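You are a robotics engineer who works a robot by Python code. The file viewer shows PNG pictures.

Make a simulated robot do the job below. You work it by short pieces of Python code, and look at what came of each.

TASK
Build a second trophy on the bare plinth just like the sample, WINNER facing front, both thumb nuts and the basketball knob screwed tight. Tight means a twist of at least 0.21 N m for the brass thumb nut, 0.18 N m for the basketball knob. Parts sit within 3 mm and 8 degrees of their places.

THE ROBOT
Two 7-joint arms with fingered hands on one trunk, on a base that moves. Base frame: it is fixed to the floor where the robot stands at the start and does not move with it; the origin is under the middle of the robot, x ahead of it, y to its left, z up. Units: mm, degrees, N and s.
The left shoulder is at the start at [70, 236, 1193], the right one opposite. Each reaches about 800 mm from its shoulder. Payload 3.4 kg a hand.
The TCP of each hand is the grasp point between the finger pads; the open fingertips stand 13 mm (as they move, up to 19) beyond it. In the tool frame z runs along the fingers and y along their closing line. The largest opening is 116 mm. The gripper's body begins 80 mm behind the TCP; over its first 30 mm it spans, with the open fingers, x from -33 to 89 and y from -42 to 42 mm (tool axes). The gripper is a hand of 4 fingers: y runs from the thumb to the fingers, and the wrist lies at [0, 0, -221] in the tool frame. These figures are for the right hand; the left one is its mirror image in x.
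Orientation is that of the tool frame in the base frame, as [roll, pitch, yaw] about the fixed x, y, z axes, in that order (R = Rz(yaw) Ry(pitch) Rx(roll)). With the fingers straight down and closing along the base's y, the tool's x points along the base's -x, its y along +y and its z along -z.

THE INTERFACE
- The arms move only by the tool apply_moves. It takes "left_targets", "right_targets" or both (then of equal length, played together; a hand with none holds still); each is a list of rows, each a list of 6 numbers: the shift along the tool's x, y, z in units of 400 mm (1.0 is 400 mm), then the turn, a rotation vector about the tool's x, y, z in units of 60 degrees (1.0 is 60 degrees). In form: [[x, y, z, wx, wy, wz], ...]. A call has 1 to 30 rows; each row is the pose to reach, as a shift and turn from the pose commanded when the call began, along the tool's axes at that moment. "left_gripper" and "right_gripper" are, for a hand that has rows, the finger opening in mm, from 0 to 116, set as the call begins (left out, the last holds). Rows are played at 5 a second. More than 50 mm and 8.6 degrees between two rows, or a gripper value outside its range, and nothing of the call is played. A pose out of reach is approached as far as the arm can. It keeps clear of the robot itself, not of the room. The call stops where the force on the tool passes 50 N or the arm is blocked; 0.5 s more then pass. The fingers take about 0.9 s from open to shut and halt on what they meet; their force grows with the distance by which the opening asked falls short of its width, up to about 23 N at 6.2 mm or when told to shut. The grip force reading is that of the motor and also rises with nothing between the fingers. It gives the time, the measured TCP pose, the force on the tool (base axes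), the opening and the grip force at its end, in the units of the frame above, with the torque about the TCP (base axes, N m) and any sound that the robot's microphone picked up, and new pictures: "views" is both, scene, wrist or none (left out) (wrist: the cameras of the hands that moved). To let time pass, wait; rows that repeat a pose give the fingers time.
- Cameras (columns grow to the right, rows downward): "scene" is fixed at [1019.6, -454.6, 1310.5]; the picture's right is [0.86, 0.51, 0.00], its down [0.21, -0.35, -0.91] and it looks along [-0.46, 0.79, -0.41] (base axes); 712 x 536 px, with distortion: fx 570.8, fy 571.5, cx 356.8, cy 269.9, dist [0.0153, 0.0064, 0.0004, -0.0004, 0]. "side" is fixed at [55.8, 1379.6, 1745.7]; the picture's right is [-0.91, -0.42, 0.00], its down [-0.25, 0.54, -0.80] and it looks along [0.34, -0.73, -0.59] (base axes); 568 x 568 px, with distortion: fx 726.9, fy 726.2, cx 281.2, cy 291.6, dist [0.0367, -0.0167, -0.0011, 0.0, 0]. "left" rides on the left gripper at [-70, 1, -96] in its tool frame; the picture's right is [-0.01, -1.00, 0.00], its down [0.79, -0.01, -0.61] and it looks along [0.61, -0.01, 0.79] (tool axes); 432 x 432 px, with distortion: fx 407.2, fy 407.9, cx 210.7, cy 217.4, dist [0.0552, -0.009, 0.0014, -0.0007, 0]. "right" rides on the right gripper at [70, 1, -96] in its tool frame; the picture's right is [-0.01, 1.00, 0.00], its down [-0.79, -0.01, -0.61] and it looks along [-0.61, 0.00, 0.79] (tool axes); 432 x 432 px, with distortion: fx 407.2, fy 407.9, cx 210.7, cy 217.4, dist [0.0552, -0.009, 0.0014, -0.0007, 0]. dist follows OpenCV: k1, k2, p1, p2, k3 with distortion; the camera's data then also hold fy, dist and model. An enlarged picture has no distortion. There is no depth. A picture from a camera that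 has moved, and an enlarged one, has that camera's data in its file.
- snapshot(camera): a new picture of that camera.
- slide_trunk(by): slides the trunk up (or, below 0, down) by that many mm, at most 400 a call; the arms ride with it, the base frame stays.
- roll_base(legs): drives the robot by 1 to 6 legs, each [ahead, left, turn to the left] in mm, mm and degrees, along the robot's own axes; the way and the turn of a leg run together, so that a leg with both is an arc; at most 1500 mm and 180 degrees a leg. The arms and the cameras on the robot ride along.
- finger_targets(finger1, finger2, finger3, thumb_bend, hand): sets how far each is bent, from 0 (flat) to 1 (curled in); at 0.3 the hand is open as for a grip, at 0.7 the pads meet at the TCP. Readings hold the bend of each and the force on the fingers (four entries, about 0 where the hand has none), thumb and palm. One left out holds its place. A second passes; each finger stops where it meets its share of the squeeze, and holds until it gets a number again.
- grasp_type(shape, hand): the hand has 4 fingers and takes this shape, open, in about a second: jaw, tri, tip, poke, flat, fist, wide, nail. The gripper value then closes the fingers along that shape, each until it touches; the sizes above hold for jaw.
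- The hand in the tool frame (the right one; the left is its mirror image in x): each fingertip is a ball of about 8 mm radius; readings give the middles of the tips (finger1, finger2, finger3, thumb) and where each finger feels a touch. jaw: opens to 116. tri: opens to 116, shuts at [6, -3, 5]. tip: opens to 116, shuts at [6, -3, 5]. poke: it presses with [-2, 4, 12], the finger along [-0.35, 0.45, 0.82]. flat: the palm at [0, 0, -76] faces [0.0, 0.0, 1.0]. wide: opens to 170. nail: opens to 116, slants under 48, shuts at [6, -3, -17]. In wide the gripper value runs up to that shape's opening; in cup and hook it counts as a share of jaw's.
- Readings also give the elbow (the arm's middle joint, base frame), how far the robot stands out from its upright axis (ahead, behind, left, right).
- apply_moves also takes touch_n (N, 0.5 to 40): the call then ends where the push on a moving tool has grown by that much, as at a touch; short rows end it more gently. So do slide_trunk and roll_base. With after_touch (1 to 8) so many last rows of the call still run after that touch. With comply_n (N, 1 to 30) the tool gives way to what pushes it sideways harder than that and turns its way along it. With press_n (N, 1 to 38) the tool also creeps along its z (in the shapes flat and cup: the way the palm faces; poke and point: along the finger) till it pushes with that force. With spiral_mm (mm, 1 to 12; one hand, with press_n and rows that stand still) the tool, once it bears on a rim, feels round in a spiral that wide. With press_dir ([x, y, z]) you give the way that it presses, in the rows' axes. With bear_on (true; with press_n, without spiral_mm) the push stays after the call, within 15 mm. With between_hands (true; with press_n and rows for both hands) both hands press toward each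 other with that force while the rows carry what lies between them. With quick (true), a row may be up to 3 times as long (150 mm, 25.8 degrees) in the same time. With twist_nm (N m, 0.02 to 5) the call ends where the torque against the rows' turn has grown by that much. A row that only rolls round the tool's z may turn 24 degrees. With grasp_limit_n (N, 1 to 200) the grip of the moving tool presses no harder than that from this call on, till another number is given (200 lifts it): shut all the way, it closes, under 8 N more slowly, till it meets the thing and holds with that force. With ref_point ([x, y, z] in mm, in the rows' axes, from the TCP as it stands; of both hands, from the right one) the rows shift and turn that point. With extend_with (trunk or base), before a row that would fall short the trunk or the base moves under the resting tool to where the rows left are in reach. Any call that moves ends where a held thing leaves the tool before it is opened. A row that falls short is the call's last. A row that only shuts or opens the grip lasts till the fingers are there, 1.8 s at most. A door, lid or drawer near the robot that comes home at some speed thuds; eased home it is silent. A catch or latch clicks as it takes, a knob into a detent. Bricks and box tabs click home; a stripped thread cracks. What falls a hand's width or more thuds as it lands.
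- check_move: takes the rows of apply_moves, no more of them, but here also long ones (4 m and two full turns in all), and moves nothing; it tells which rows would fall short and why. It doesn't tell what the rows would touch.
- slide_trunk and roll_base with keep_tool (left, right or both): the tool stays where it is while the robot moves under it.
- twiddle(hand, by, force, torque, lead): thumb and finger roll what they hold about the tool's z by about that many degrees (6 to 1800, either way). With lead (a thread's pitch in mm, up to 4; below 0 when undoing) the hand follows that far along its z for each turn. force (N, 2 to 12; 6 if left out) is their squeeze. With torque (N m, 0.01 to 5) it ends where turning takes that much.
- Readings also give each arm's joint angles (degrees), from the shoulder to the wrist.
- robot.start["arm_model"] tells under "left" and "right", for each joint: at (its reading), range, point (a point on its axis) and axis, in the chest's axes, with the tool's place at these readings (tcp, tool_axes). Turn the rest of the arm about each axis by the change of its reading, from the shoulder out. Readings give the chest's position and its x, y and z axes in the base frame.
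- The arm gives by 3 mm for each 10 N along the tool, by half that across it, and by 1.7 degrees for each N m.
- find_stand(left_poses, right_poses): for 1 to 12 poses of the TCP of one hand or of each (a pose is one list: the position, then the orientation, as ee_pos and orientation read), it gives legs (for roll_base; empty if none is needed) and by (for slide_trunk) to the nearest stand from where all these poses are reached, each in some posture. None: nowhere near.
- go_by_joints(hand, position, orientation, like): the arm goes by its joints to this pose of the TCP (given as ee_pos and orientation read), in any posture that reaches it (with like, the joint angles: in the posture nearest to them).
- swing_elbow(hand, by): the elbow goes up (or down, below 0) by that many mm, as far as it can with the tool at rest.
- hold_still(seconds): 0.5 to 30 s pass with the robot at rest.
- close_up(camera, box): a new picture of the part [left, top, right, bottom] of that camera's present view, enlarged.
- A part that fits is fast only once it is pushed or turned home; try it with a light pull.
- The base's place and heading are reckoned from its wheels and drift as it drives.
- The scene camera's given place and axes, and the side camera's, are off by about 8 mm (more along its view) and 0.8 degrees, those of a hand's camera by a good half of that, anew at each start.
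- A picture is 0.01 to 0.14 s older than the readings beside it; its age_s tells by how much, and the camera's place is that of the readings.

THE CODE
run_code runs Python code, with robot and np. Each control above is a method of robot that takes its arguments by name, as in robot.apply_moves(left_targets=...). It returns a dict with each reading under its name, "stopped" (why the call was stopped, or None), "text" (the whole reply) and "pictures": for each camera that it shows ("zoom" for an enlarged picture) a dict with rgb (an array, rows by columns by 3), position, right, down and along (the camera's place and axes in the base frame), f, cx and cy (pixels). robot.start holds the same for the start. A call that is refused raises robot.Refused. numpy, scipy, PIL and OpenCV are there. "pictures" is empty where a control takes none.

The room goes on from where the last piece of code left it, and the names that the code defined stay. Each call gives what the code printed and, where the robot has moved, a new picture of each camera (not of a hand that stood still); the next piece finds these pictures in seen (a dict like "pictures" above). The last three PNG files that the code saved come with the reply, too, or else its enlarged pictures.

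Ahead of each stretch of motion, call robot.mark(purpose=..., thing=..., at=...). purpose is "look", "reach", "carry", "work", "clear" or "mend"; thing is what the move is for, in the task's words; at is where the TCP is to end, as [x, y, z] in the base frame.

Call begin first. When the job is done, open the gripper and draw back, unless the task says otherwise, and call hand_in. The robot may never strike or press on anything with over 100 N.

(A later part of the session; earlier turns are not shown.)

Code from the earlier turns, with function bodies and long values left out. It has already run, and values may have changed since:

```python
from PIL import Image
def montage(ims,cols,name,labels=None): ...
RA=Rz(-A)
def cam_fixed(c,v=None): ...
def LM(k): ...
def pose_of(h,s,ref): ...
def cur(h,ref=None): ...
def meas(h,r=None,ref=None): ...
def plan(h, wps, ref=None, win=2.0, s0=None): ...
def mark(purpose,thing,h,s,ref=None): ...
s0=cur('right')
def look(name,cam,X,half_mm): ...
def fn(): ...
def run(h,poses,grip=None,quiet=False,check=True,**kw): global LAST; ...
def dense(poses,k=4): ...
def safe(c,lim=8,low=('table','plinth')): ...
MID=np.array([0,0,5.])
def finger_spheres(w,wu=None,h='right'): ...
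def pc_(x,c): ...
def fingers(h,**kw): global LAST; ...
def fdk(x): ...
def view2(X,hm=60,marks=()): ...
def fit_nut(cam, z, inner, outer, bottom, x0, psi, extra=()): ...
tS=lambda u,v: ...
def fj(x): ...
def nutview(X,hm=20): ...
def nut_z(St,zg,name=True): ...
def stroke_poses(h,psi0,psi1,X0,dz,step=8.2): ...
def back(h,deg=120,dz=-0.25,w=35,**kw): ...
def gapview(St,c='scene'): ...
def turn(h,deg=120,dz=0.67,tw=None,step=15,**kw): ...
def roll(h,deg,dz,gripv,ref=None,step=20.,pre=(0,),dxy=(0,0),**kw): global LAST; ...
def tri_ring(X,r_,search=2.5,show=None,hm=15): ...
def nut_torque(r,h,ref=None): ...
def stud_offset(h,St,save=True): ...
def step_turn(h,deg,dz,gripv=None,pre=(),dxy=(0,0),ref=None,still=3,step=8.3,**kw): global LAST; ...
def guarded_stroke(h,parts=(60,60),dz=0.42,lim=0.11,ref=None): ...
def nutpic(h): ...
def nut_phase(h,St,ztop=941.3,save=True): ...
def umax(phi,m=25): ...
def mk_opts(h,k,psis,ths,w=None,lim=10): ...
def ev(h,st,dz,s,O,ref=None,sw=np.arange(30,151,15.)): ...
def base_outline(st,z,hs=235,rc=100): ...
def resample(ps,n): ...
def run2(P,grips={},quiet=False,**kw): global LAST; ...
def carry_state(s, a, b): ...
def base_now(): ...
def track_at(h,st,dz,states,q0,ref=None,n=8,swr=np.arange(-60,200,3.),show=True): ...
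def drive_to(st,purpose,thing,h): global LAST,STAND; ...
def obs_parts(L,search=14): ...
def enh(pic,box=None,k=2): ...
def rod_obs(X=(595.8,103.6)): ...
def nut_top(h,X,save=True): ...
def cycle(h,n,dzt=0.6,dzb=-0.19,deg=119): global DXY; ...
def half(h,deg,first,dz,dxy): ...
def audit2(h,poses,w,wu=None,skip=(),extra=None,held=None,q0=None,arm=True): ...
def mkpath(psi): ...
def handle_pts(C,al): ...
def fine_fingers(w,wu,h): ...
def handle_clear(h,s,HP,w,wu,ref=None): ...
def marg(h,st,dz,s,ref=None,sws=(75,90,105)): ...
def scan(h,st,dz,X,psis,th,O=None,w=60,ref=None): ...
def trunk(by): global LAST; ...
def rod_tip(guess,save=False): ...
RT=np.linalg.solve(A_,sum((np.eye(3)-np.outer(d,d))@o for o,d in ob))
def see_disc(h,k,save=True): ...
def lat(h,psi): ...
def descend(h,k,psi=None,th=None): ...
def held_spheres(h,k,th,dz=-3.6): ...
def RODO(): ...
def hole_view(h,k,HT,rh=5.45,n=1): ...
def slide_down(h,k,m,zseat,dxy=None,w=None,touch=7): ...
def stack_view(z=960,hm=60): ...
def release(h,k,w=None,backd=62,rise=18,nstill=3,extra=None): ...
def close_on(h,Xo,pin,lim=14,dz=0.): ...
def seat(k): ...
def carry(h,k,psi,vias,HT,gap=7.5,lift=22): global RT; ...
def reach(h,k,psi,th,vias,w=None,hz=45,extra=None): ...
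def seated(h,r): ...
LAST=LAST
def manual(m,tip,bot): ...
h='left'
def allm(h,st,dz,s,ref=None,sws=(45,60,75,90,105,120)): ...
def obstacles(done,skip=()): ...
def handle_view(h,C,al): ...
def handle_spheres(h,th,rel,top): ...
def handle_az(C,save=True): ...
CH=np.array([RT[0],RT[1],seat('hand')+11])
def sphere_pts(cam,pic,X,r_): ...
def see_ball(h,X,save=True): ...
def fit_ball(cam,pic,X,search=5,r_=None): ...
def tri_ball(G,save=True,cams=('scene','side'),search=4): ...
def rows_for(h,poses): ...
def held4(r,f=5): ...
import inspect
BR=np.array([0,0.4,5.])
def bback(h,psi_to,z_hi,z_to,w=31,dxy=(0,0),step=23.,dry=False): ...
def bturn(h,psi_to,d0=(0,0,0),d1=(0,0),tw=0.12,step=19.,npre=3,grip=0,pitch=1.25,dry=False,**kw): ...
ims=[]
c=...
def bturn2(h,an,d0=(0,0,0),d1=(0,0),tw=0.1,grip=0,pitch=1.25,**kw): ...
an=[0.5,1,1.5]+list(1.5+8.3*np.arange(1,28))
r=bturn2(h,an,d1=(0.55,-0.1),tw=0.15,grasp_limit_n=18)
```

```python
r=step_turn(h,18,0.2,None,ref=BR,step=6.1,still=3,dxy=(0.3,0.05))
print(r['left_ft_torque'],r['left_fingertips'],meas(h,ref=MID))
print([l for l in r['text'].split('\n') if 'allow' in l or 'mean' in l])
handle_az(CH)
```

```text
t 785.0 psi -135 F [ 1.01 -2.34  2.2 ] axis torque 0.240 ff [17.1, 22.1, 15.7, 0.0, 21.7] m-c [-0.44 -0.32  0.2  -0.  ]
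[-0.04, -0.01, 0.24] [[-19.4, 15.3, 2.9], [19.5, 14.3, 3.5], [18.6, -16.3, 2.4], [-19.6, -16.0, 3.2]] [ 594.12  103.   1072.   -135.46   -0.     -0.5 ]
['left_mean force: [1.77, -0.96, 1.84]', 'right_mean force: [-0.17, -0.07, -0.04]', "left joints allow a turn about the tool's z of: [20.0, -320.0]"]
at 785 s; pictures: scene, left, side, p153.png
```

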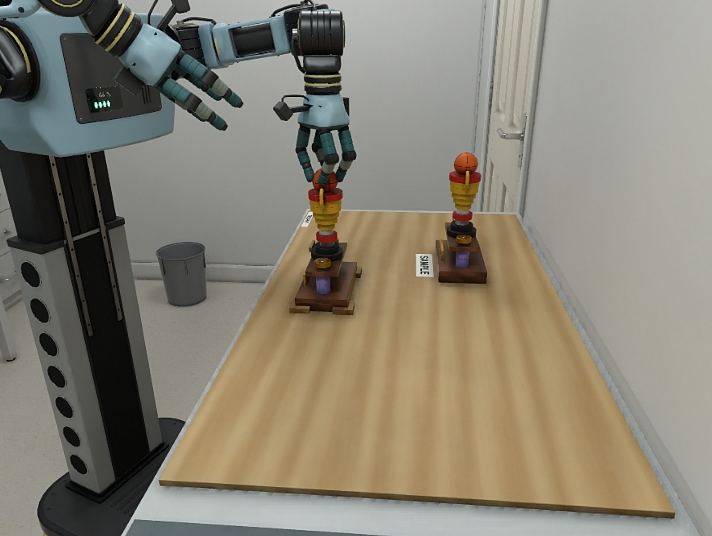

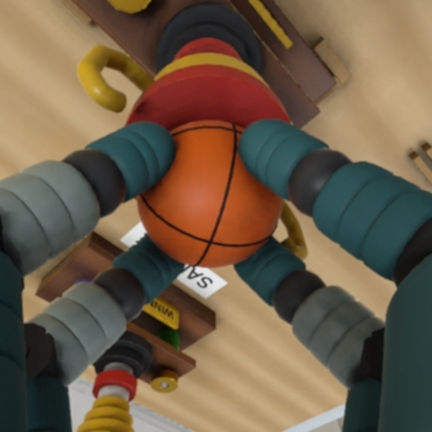

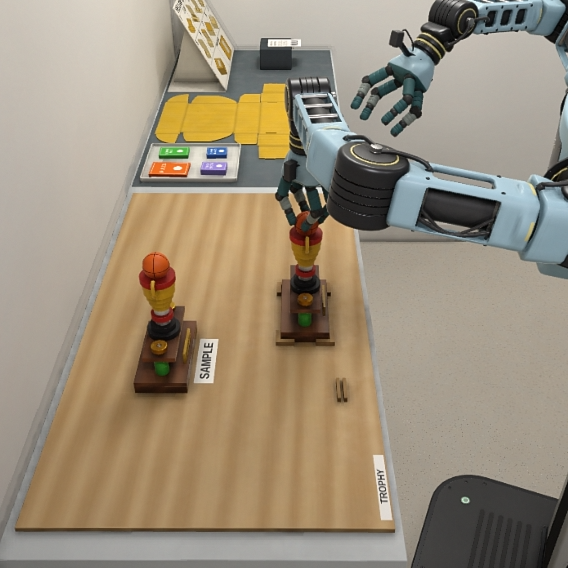

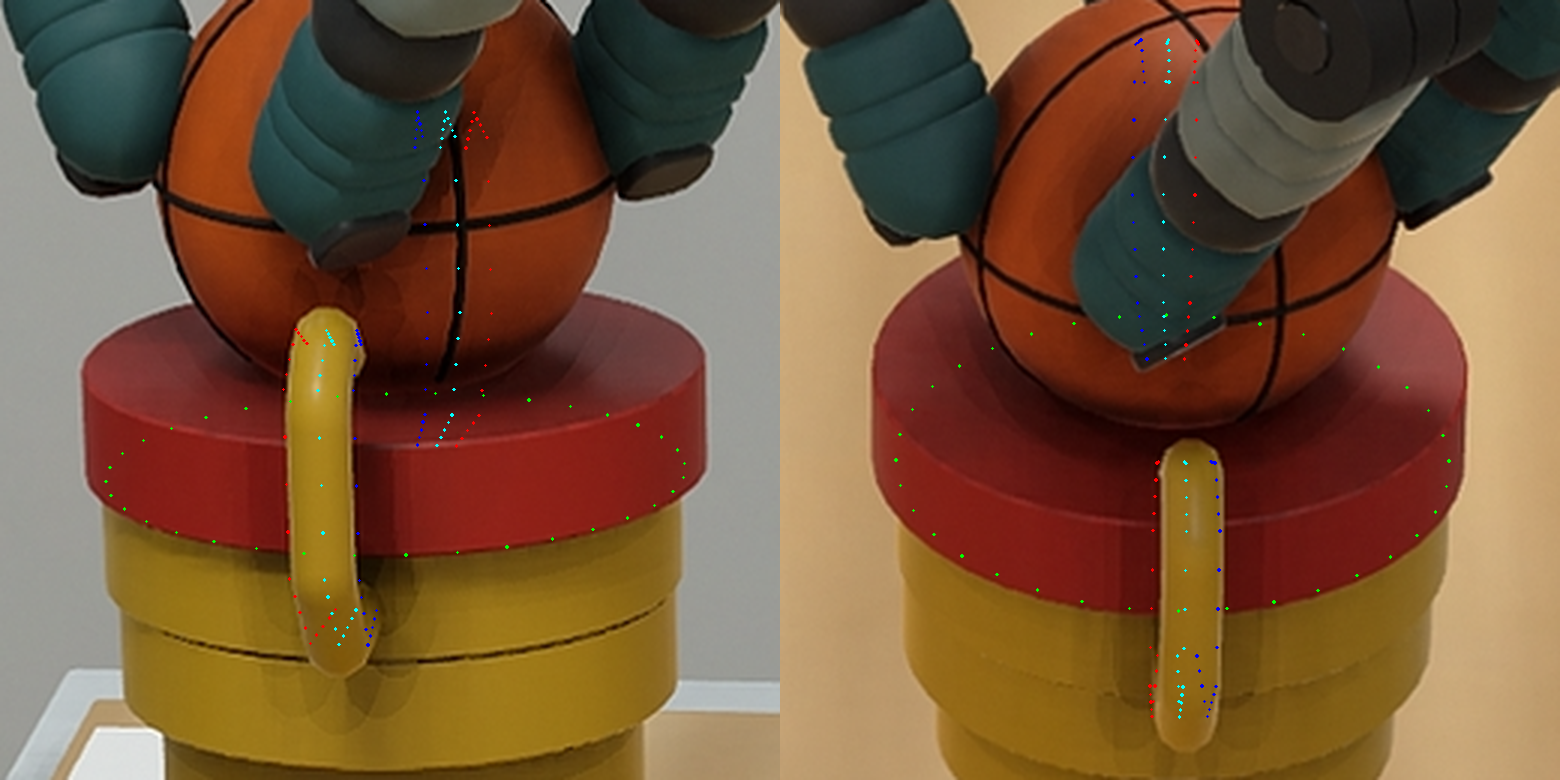

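```python
r=step_turn(h,10,0.03,None,ref=BR,step=5.1,still=0,dxy=(0.2,-0.2))
tq=[nut_torque(r,h,BR)]
r=robot.hold_still(seconds=0.5);LAST=r;tq.append(nut_torque(r,h,BR))
print(tq,[l for l in r['text'].split('\n') if 'allow' in l or 'mean' in l or 'sound' in l or 'hear' in l])
print(tri_ball([594.5,103.4,1066.7]))
handle_az(CH)
```

```text
t 786.1 psi -145 F [1.2  0.44 2.4 ] axis torque 0.330 ff [16.4, 23.6, 16.1, 0.1, 23.0] m-c [-0.55 -0.33  0.33  0.4 ]
[np.float64(0.3295715319151416), np.float64(0.2693143887882915)] ['left_mean force: [0.62, 1.19, 1.87]', 'right_mean force: [0.03, -0.41, 0.0]']
scene 22.01 [0.51]; side 21.83 [0.62]; [ 594.53  103.03 1066.45]
at 787 s; pictures: scene, left, side, p154.png, p155.png
```

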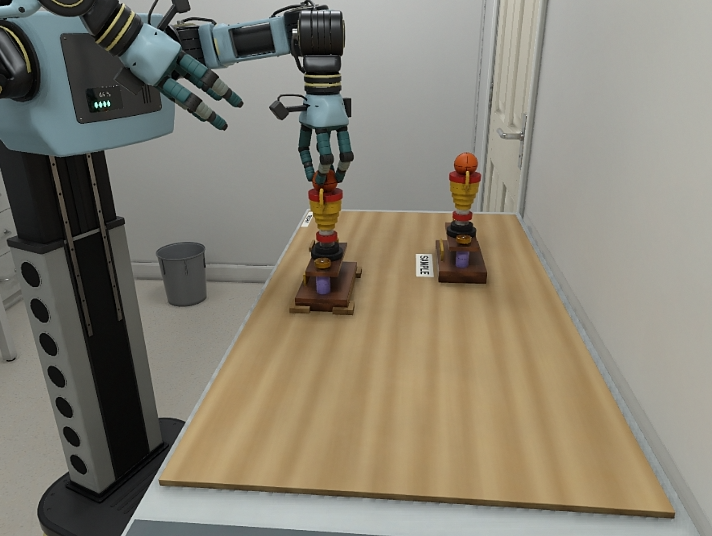

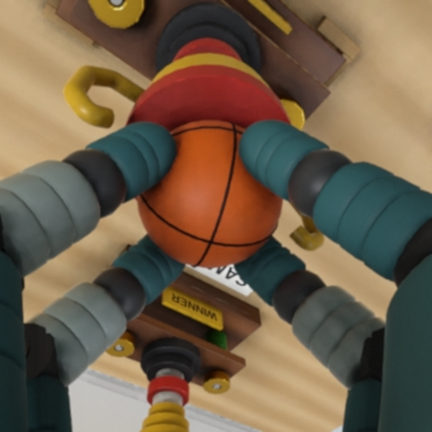

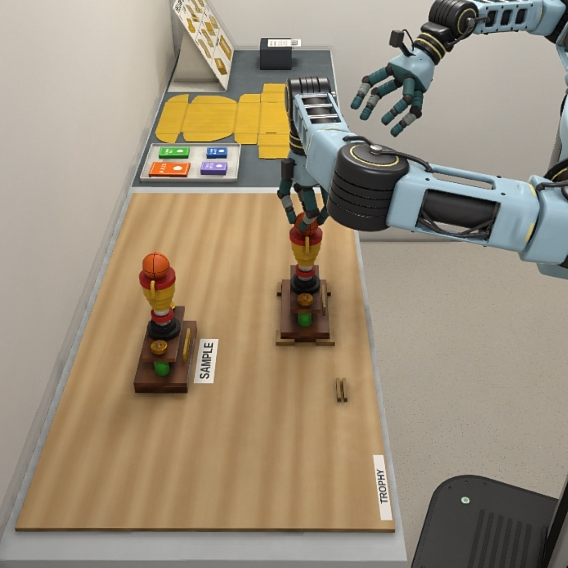

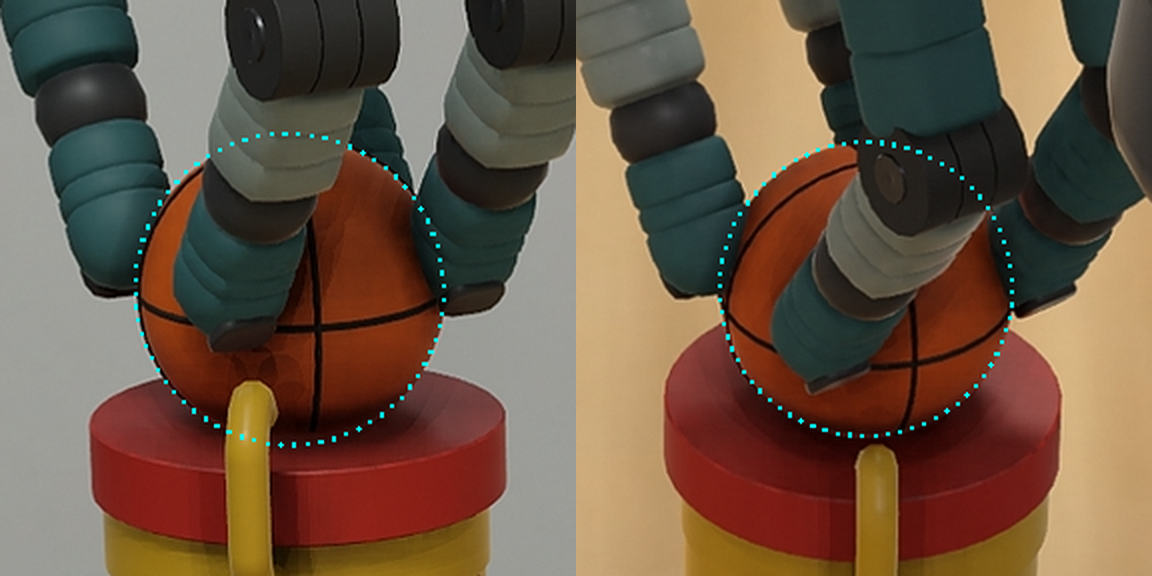

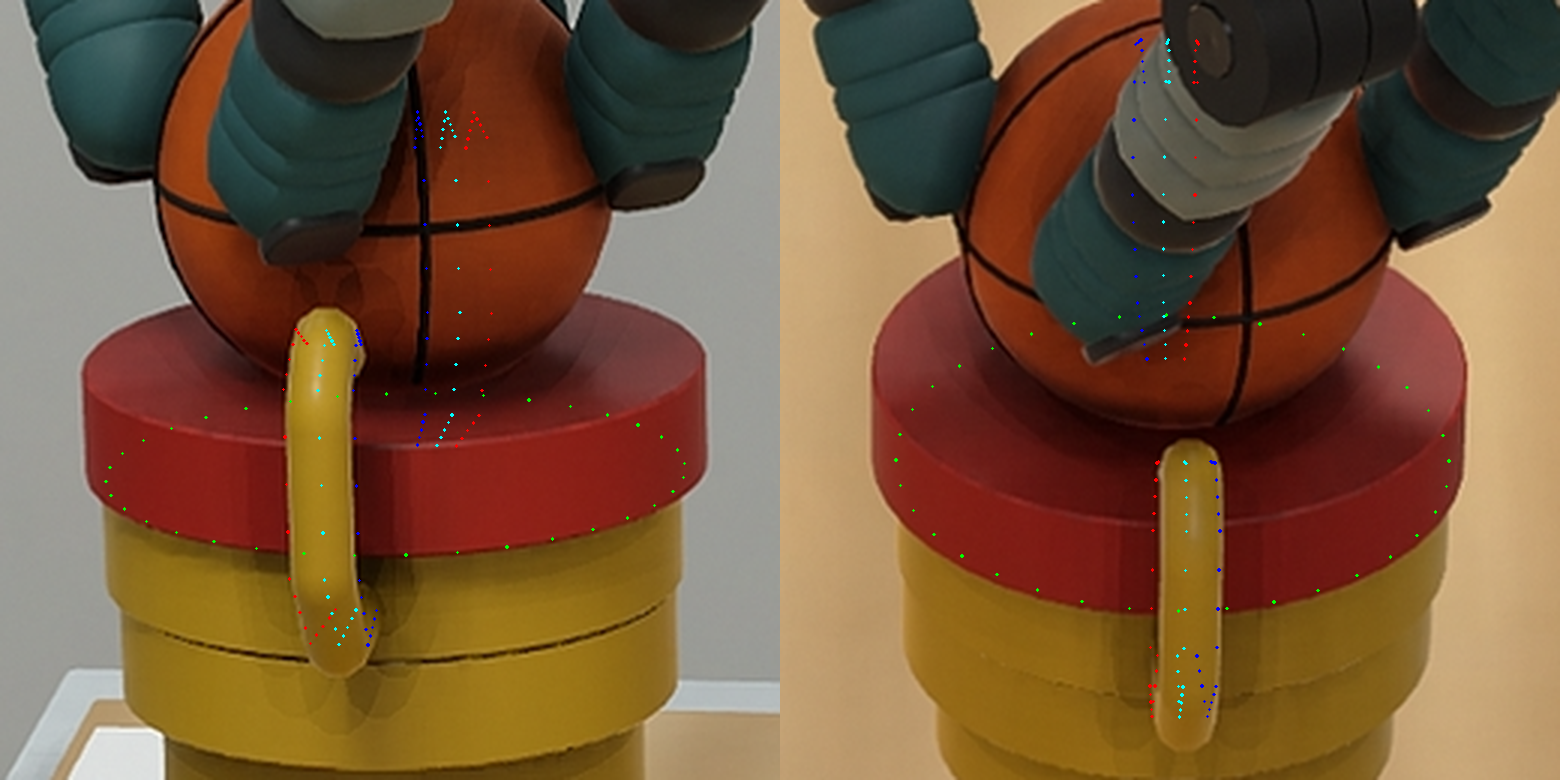

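```python
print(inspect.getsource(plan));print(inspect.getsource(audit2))
s0=cur(h,MID);print(s0)
sA=s0.copy();sA[2]+=5
sB=s0.copy();sB[2]+=45
sC=s0.copy();sC[:3]=[520,200,1175]
psA=[pose_of(h,s0+np.array([0,0,dz,0,0,0]),MID) for dz in (3,10,22,36,50)]
psB=plan(h,[(sC,24)],MID,s0=s0+np.array([0,0,50,0,0,0]))
print(len(psB))
c=robot.check_move(left_targets=rows_for(h,psA+psB));print(c['text'])
```

```text
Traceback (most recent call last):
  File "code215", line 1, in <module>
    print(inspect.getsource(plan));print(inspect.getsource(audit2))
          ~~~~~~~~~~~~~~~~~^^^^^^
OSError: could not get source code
at 787 s; pictures: none, as the robot has not moved
```

```python
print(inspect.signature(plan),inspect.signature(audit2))
s0=cur(h,MID);print(s0)
psA=[pose_of(h,s0+np.array([0,0,dz,0,0,0]),MID) for dz in (3,10,22,36,50)]
s1=s0+np.array([0,0,50,0,0,0]);sC=s0.copy();sC[:3]=[520,200,1170]
P0,P1,P2=s1[:3],s1[:3]+np.array([0,0,45.]),sC[:3]
psB=[]
for t in (0.14,0.3,0.45,0.58,0.7,0.81,0.9,0.97,1):
    x=s0.copy();x[:3]=(1-t)**2*P0+2*t*(1-t)*P1+t*t*P2;psB.append(pose_of(h,x,MID));print(x[:3])
c=robot.check_move(left_targets=rows_for(h,psA+psB));print(c['text'])
```

```text
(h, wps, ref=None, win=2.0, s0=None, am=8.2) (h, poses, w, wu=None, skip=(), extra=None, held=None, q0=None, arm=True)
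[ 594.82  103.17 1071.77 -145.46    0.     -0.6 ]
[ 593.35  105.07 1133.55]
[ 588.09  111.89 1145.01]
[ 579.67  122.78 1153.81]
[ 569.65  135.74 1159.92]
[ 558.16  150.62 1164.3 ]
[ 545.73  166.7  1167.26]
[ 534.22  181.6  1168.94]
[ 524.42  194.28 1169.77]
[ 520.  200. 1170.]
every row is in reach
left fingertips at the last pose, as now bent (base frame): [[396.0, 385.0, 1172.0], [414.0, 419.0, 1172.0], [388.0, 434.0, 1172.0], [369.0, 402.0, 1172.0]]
at 787 s; pictures: scene, side
```

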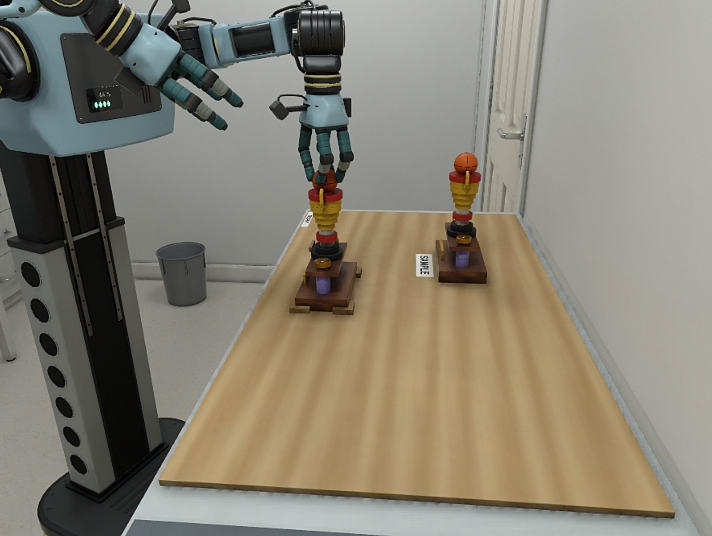

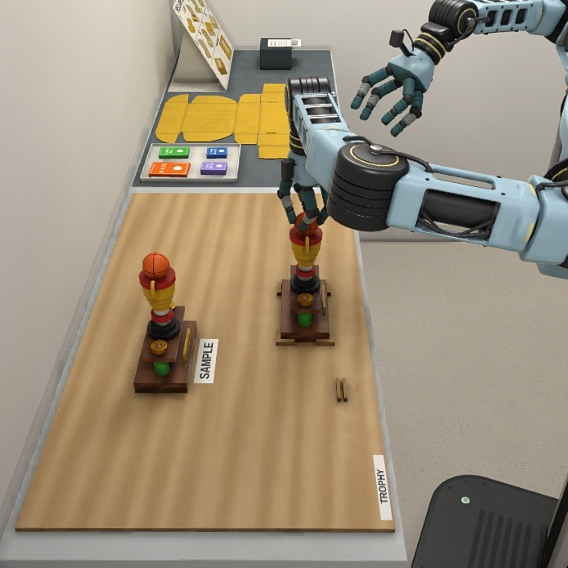

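```python
mark('clear','basketball knob',h,sC,MID)
psA=[pose_of(h,s0+np.array([0,0,dz,0,0,0]),MID) for dz in (2,6,16,32,50)]
r=run(h,psA,grip=29,quiet=True)
assert not r['stopped'] and max(r['left_finger forces'])<1,r['text']
r=run(h,psB,grip=70,grasp_limit_n=200)
print(tri_ball([594.5,103.4,1066.7]))
handle_az(CH)
```

```text
t 790.5 stopped: None | meas [ 537.85  210.85 1170.03 -145.56    0.2    -0.4 ] | meas-cmd [ 2.2   0.07  0.03 -0.1   0.2   0.2 ] 
  F [-0.31 -0.19  1.  ] Tq [ 0.01 -0.03 -0.01] w 71.1 gf 0.1 ff [0.0, 0.1, 0.0, 0.0, 0.1, 0.0] 
  q [109.7, 42.1, -87.0, 110.7, -70.0, 99.9, -142.9] elbow [ 516.37  510.33 1338.8 ] chest z 1260.1
  > left joints allow a turn about the tool's z of: [30.0, -340.0]
scene 21.95 [0.71]; side 21.89 [0.81]; [ 594.63  102.8  1066.43]
at 790 s; pictures: scene, left, side, p156.png, p157.png
```

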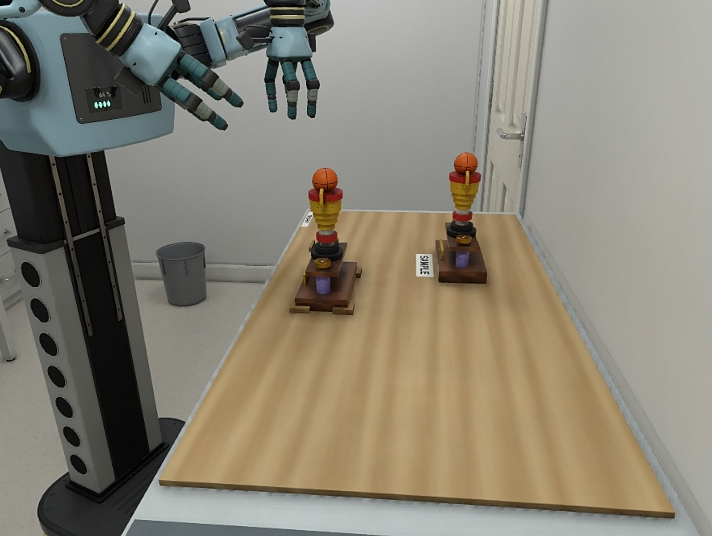

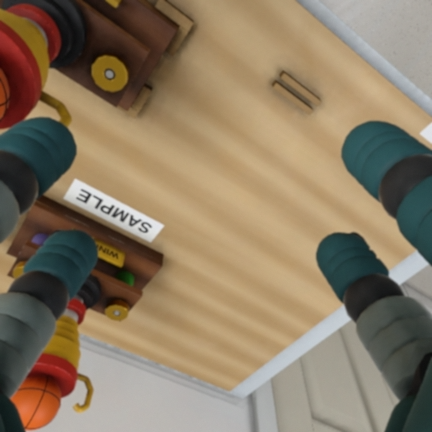

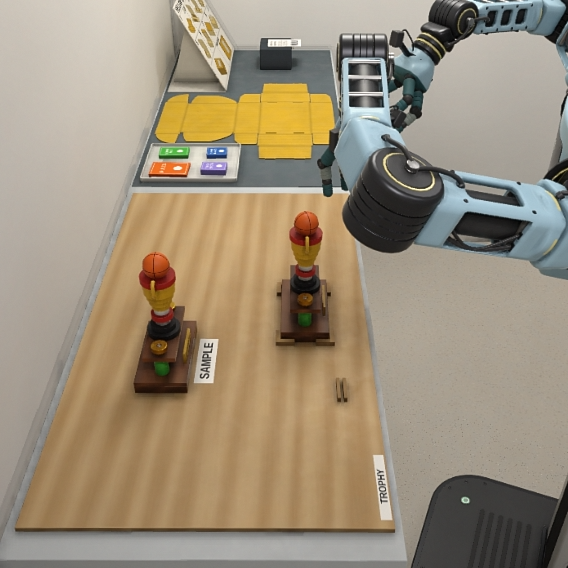

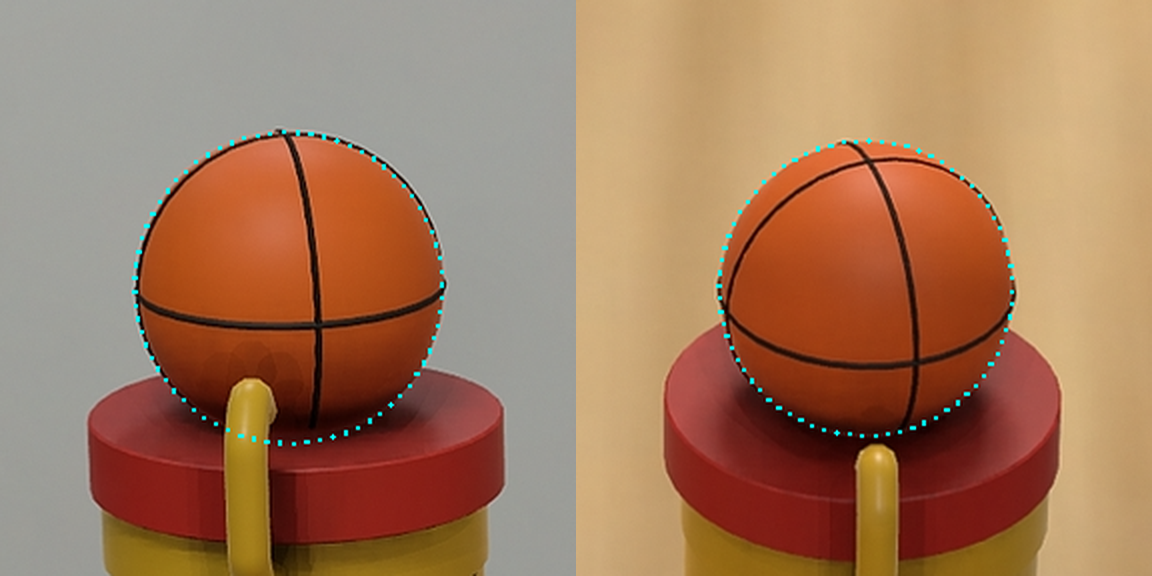

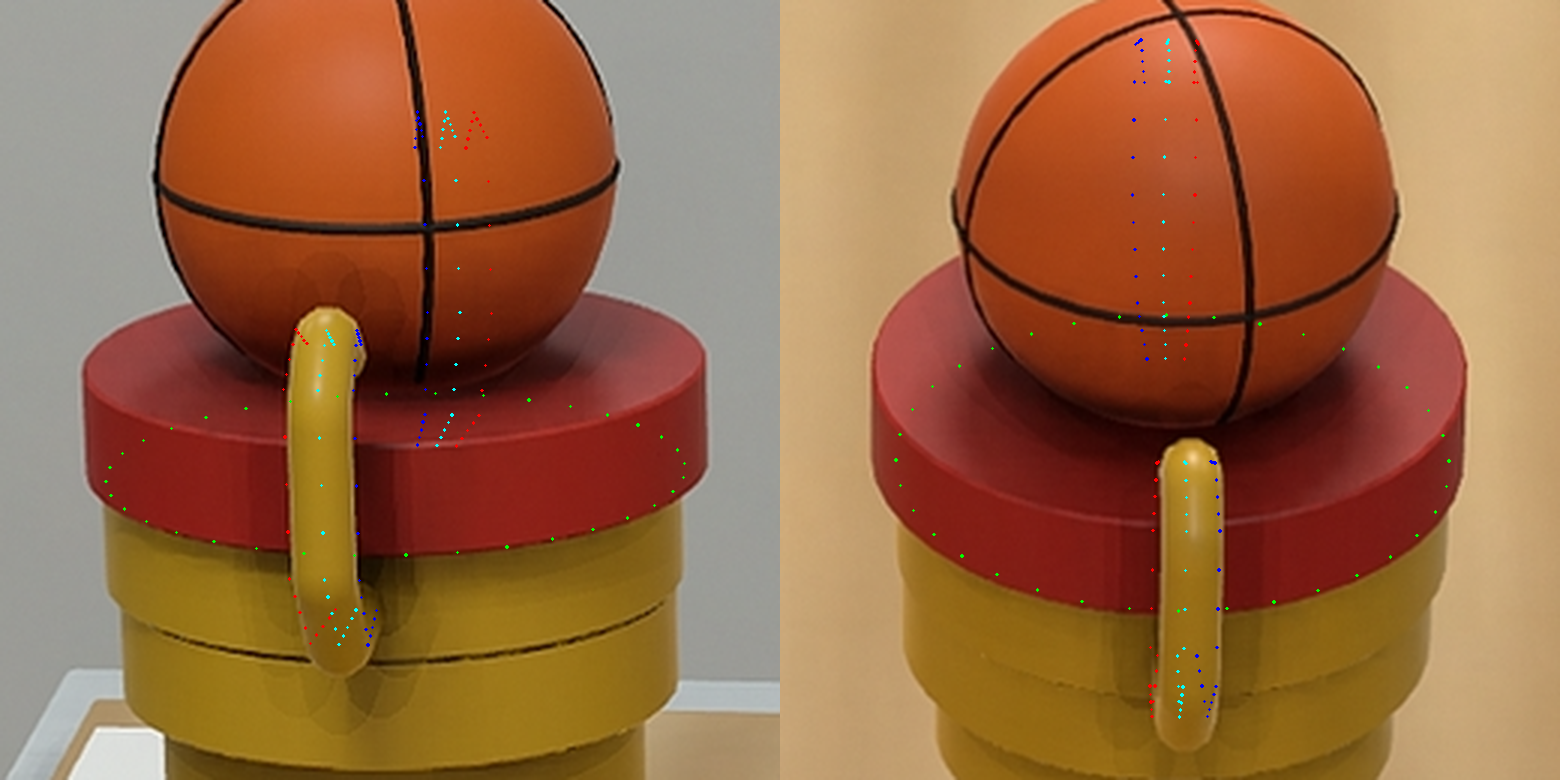

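```python
for c in('scene','side'):
    cf=cam_fixed(c);ims=[]
    for z,hm in((1020,80),(900,95)):
        for P in((594.5,103.3),(844,238)):
            im=Image.fromarray(look(c,cf,np.array([P[0],P[1],z]),hm)['rgb']);ims.append(im.resize((750,int(750*im.size[1]/im.size[0])),Image.LANCZOS))
    montage(ims,2,fn())
print(tri_ball([844,238,1067.2],save=False))
```

```text
scene 22.16 [0.76]; side 21.91 [0.74]; [ 844.64  238.27 1067.18]
at 790 s; pictures: p158.png, p159.png
```

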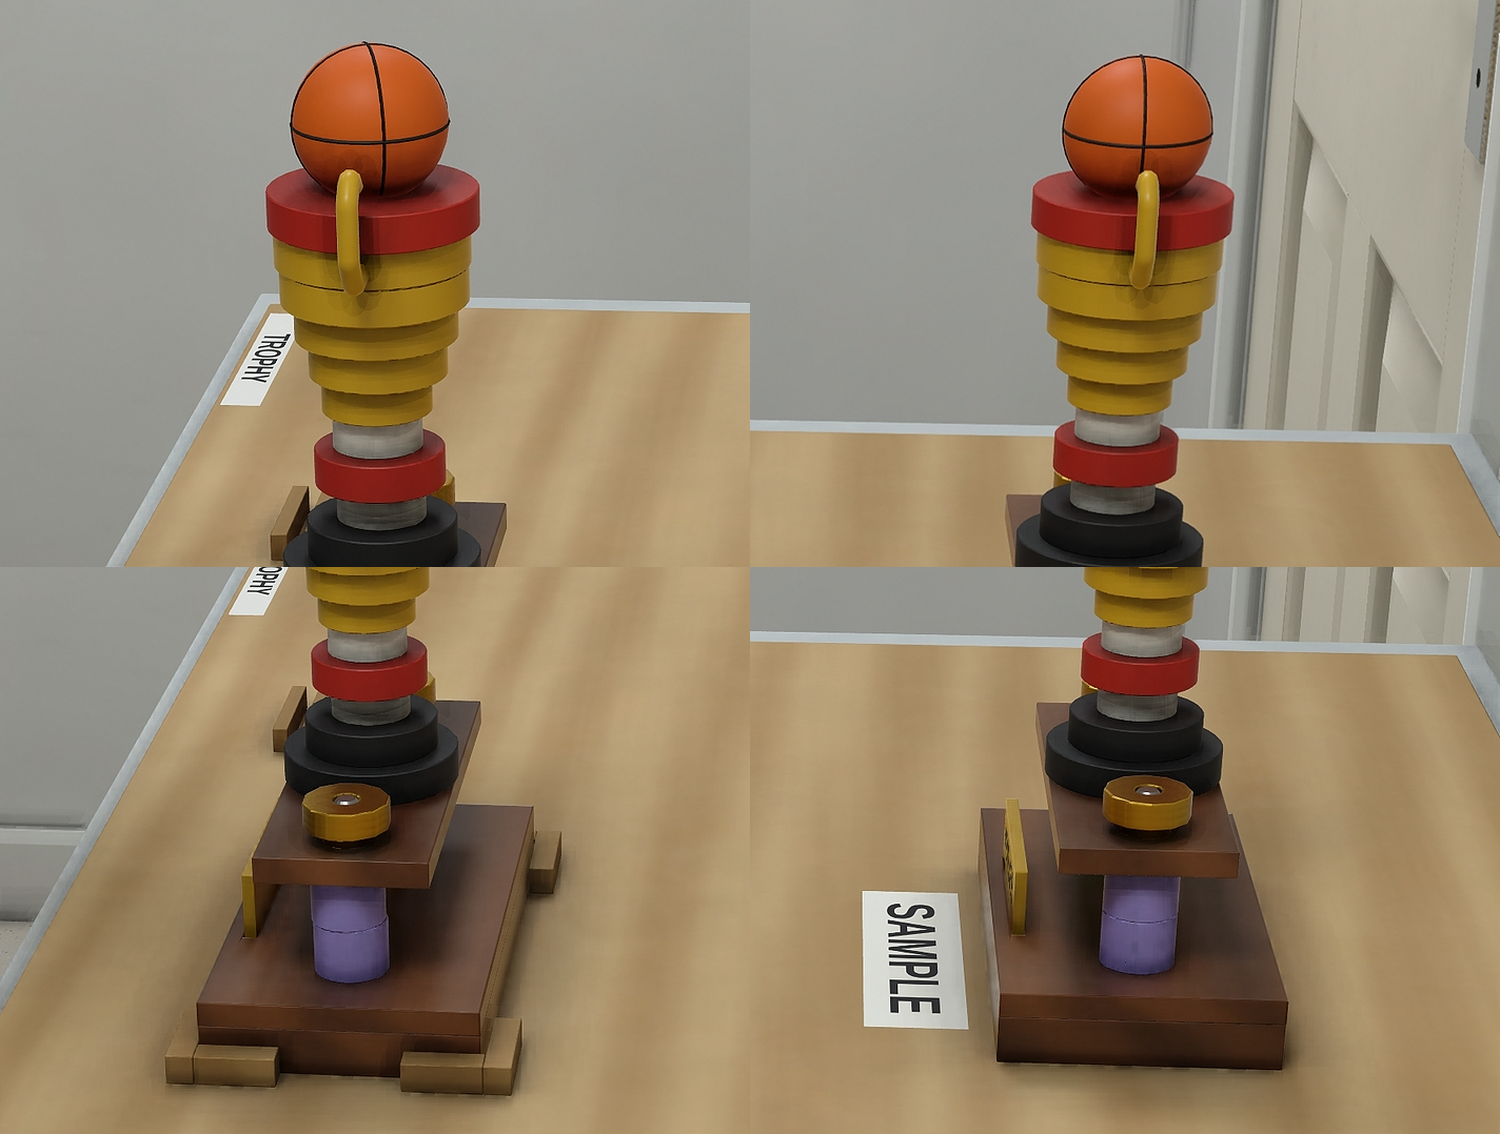

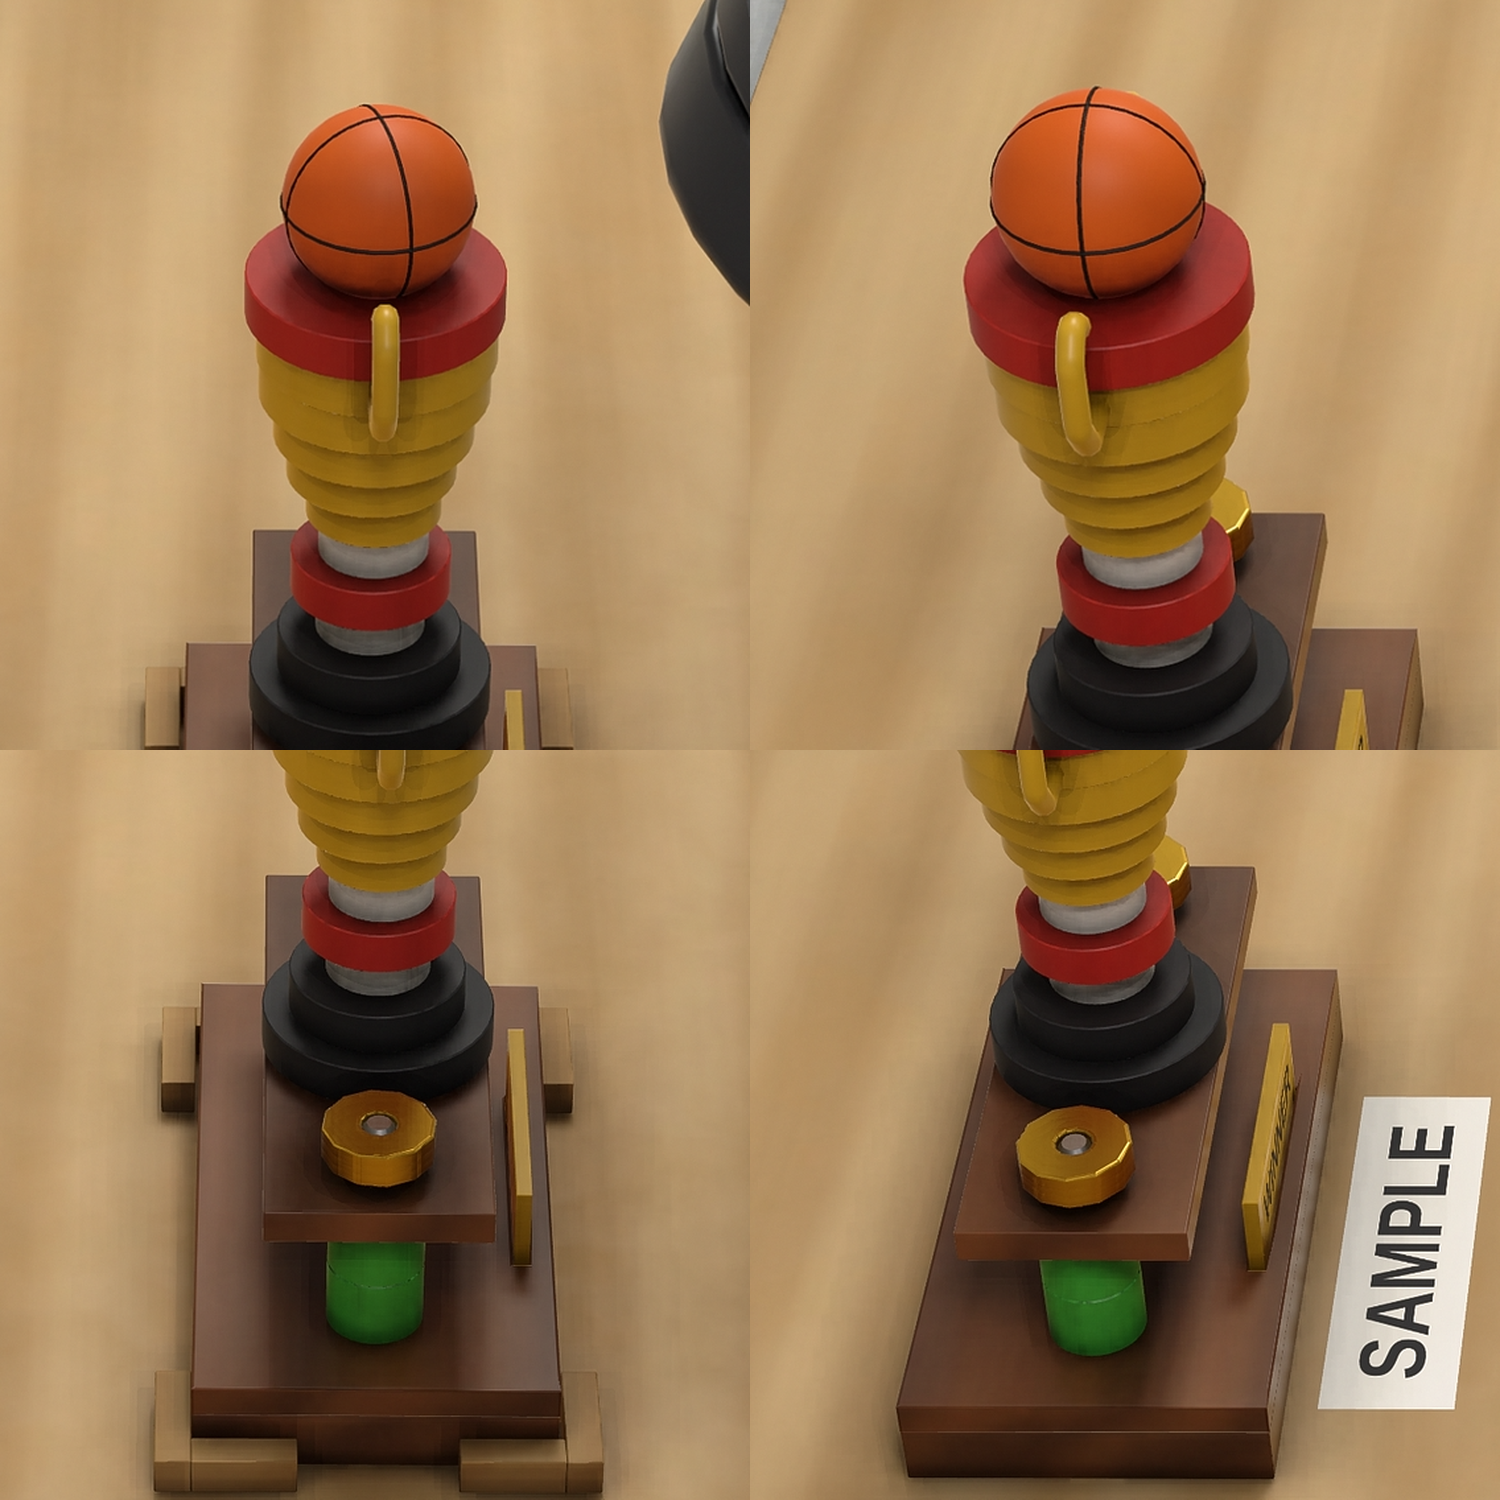

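```python
ims=[Image.fromarray(robot.snapshot(camera=c)['pictures'][c]['rgb']).resize((800,800),Image.LANCZOS) for c in('right','left')]
montage(ims,2,fn())
```

```text
at 790 s; pictures: p160.png
```

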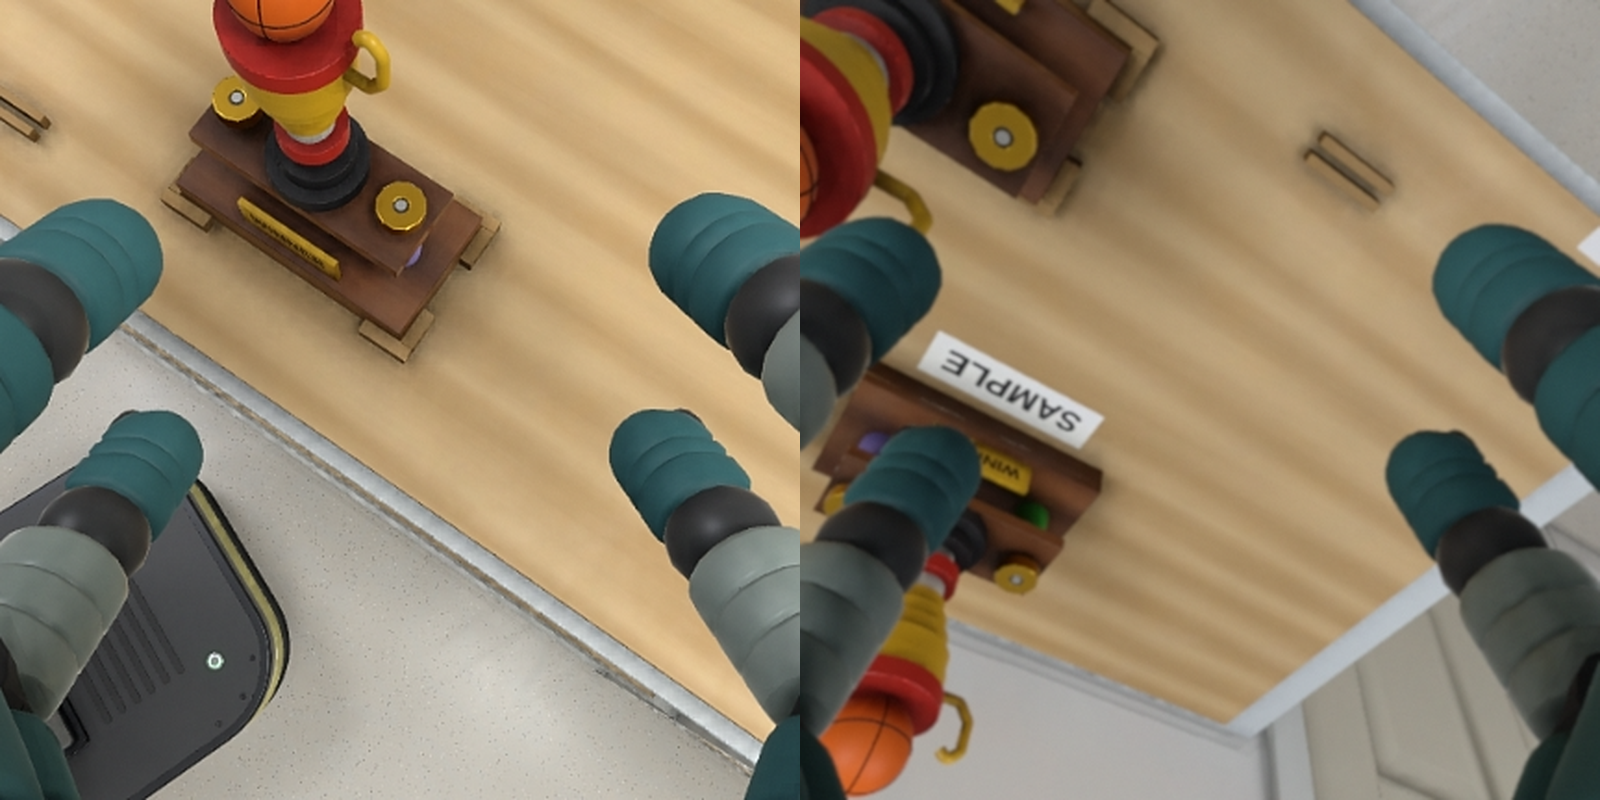

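```python
z=robot.close_up(camera='right',box=[116,88,196,168])['pictures']['zoom']['rgb']
import cv2
k_=z.shape[1]/80.
src=(np.float32([[238,198],[339,262],[341,279],[242,217]])*432/800-np.float32([116,88]))*k_
M=cv2.getPerspectiveTransform(src.astype(np.float32),np.float32([[60,60],[600,60],[600,280],[60,280]]))
montage([Image.fromarray(z).resize((660,660)),Image.fromarray(cv2.warpPerspective(z,M,(660,340)))],2,fn())
```

```text
at 790 s; pictures: p161.png
```

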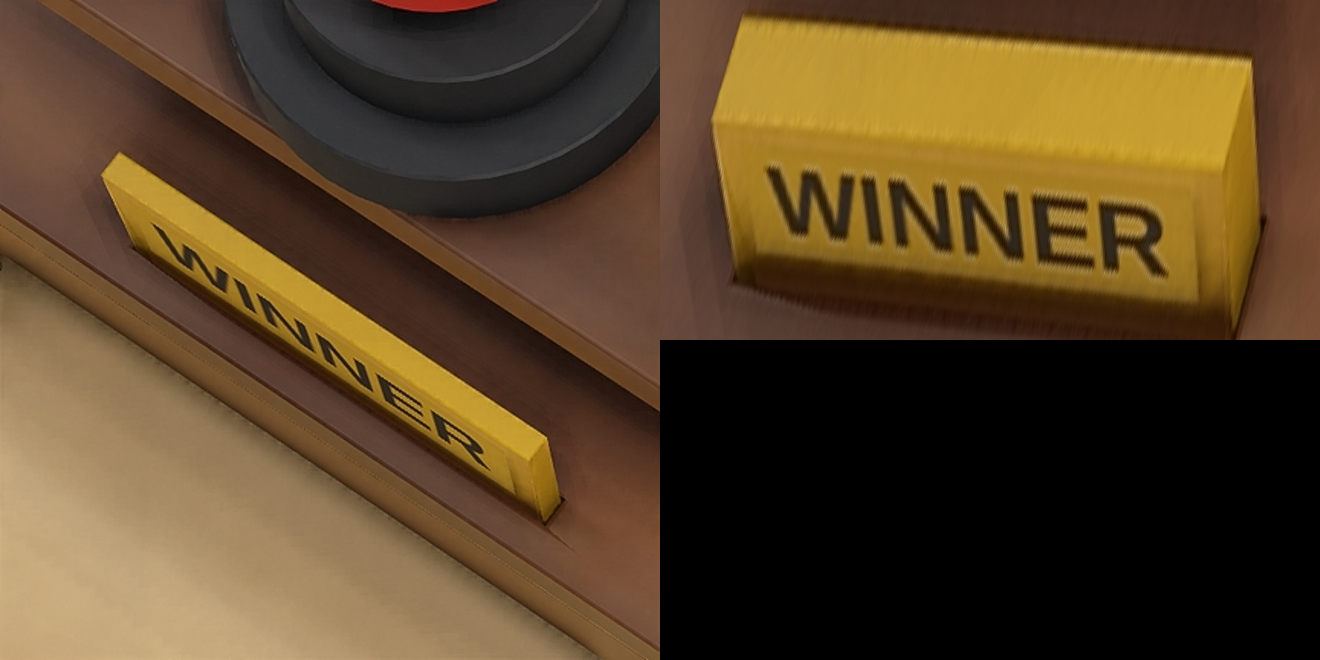

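Request:
hand_in()

```text
Handed in.
```

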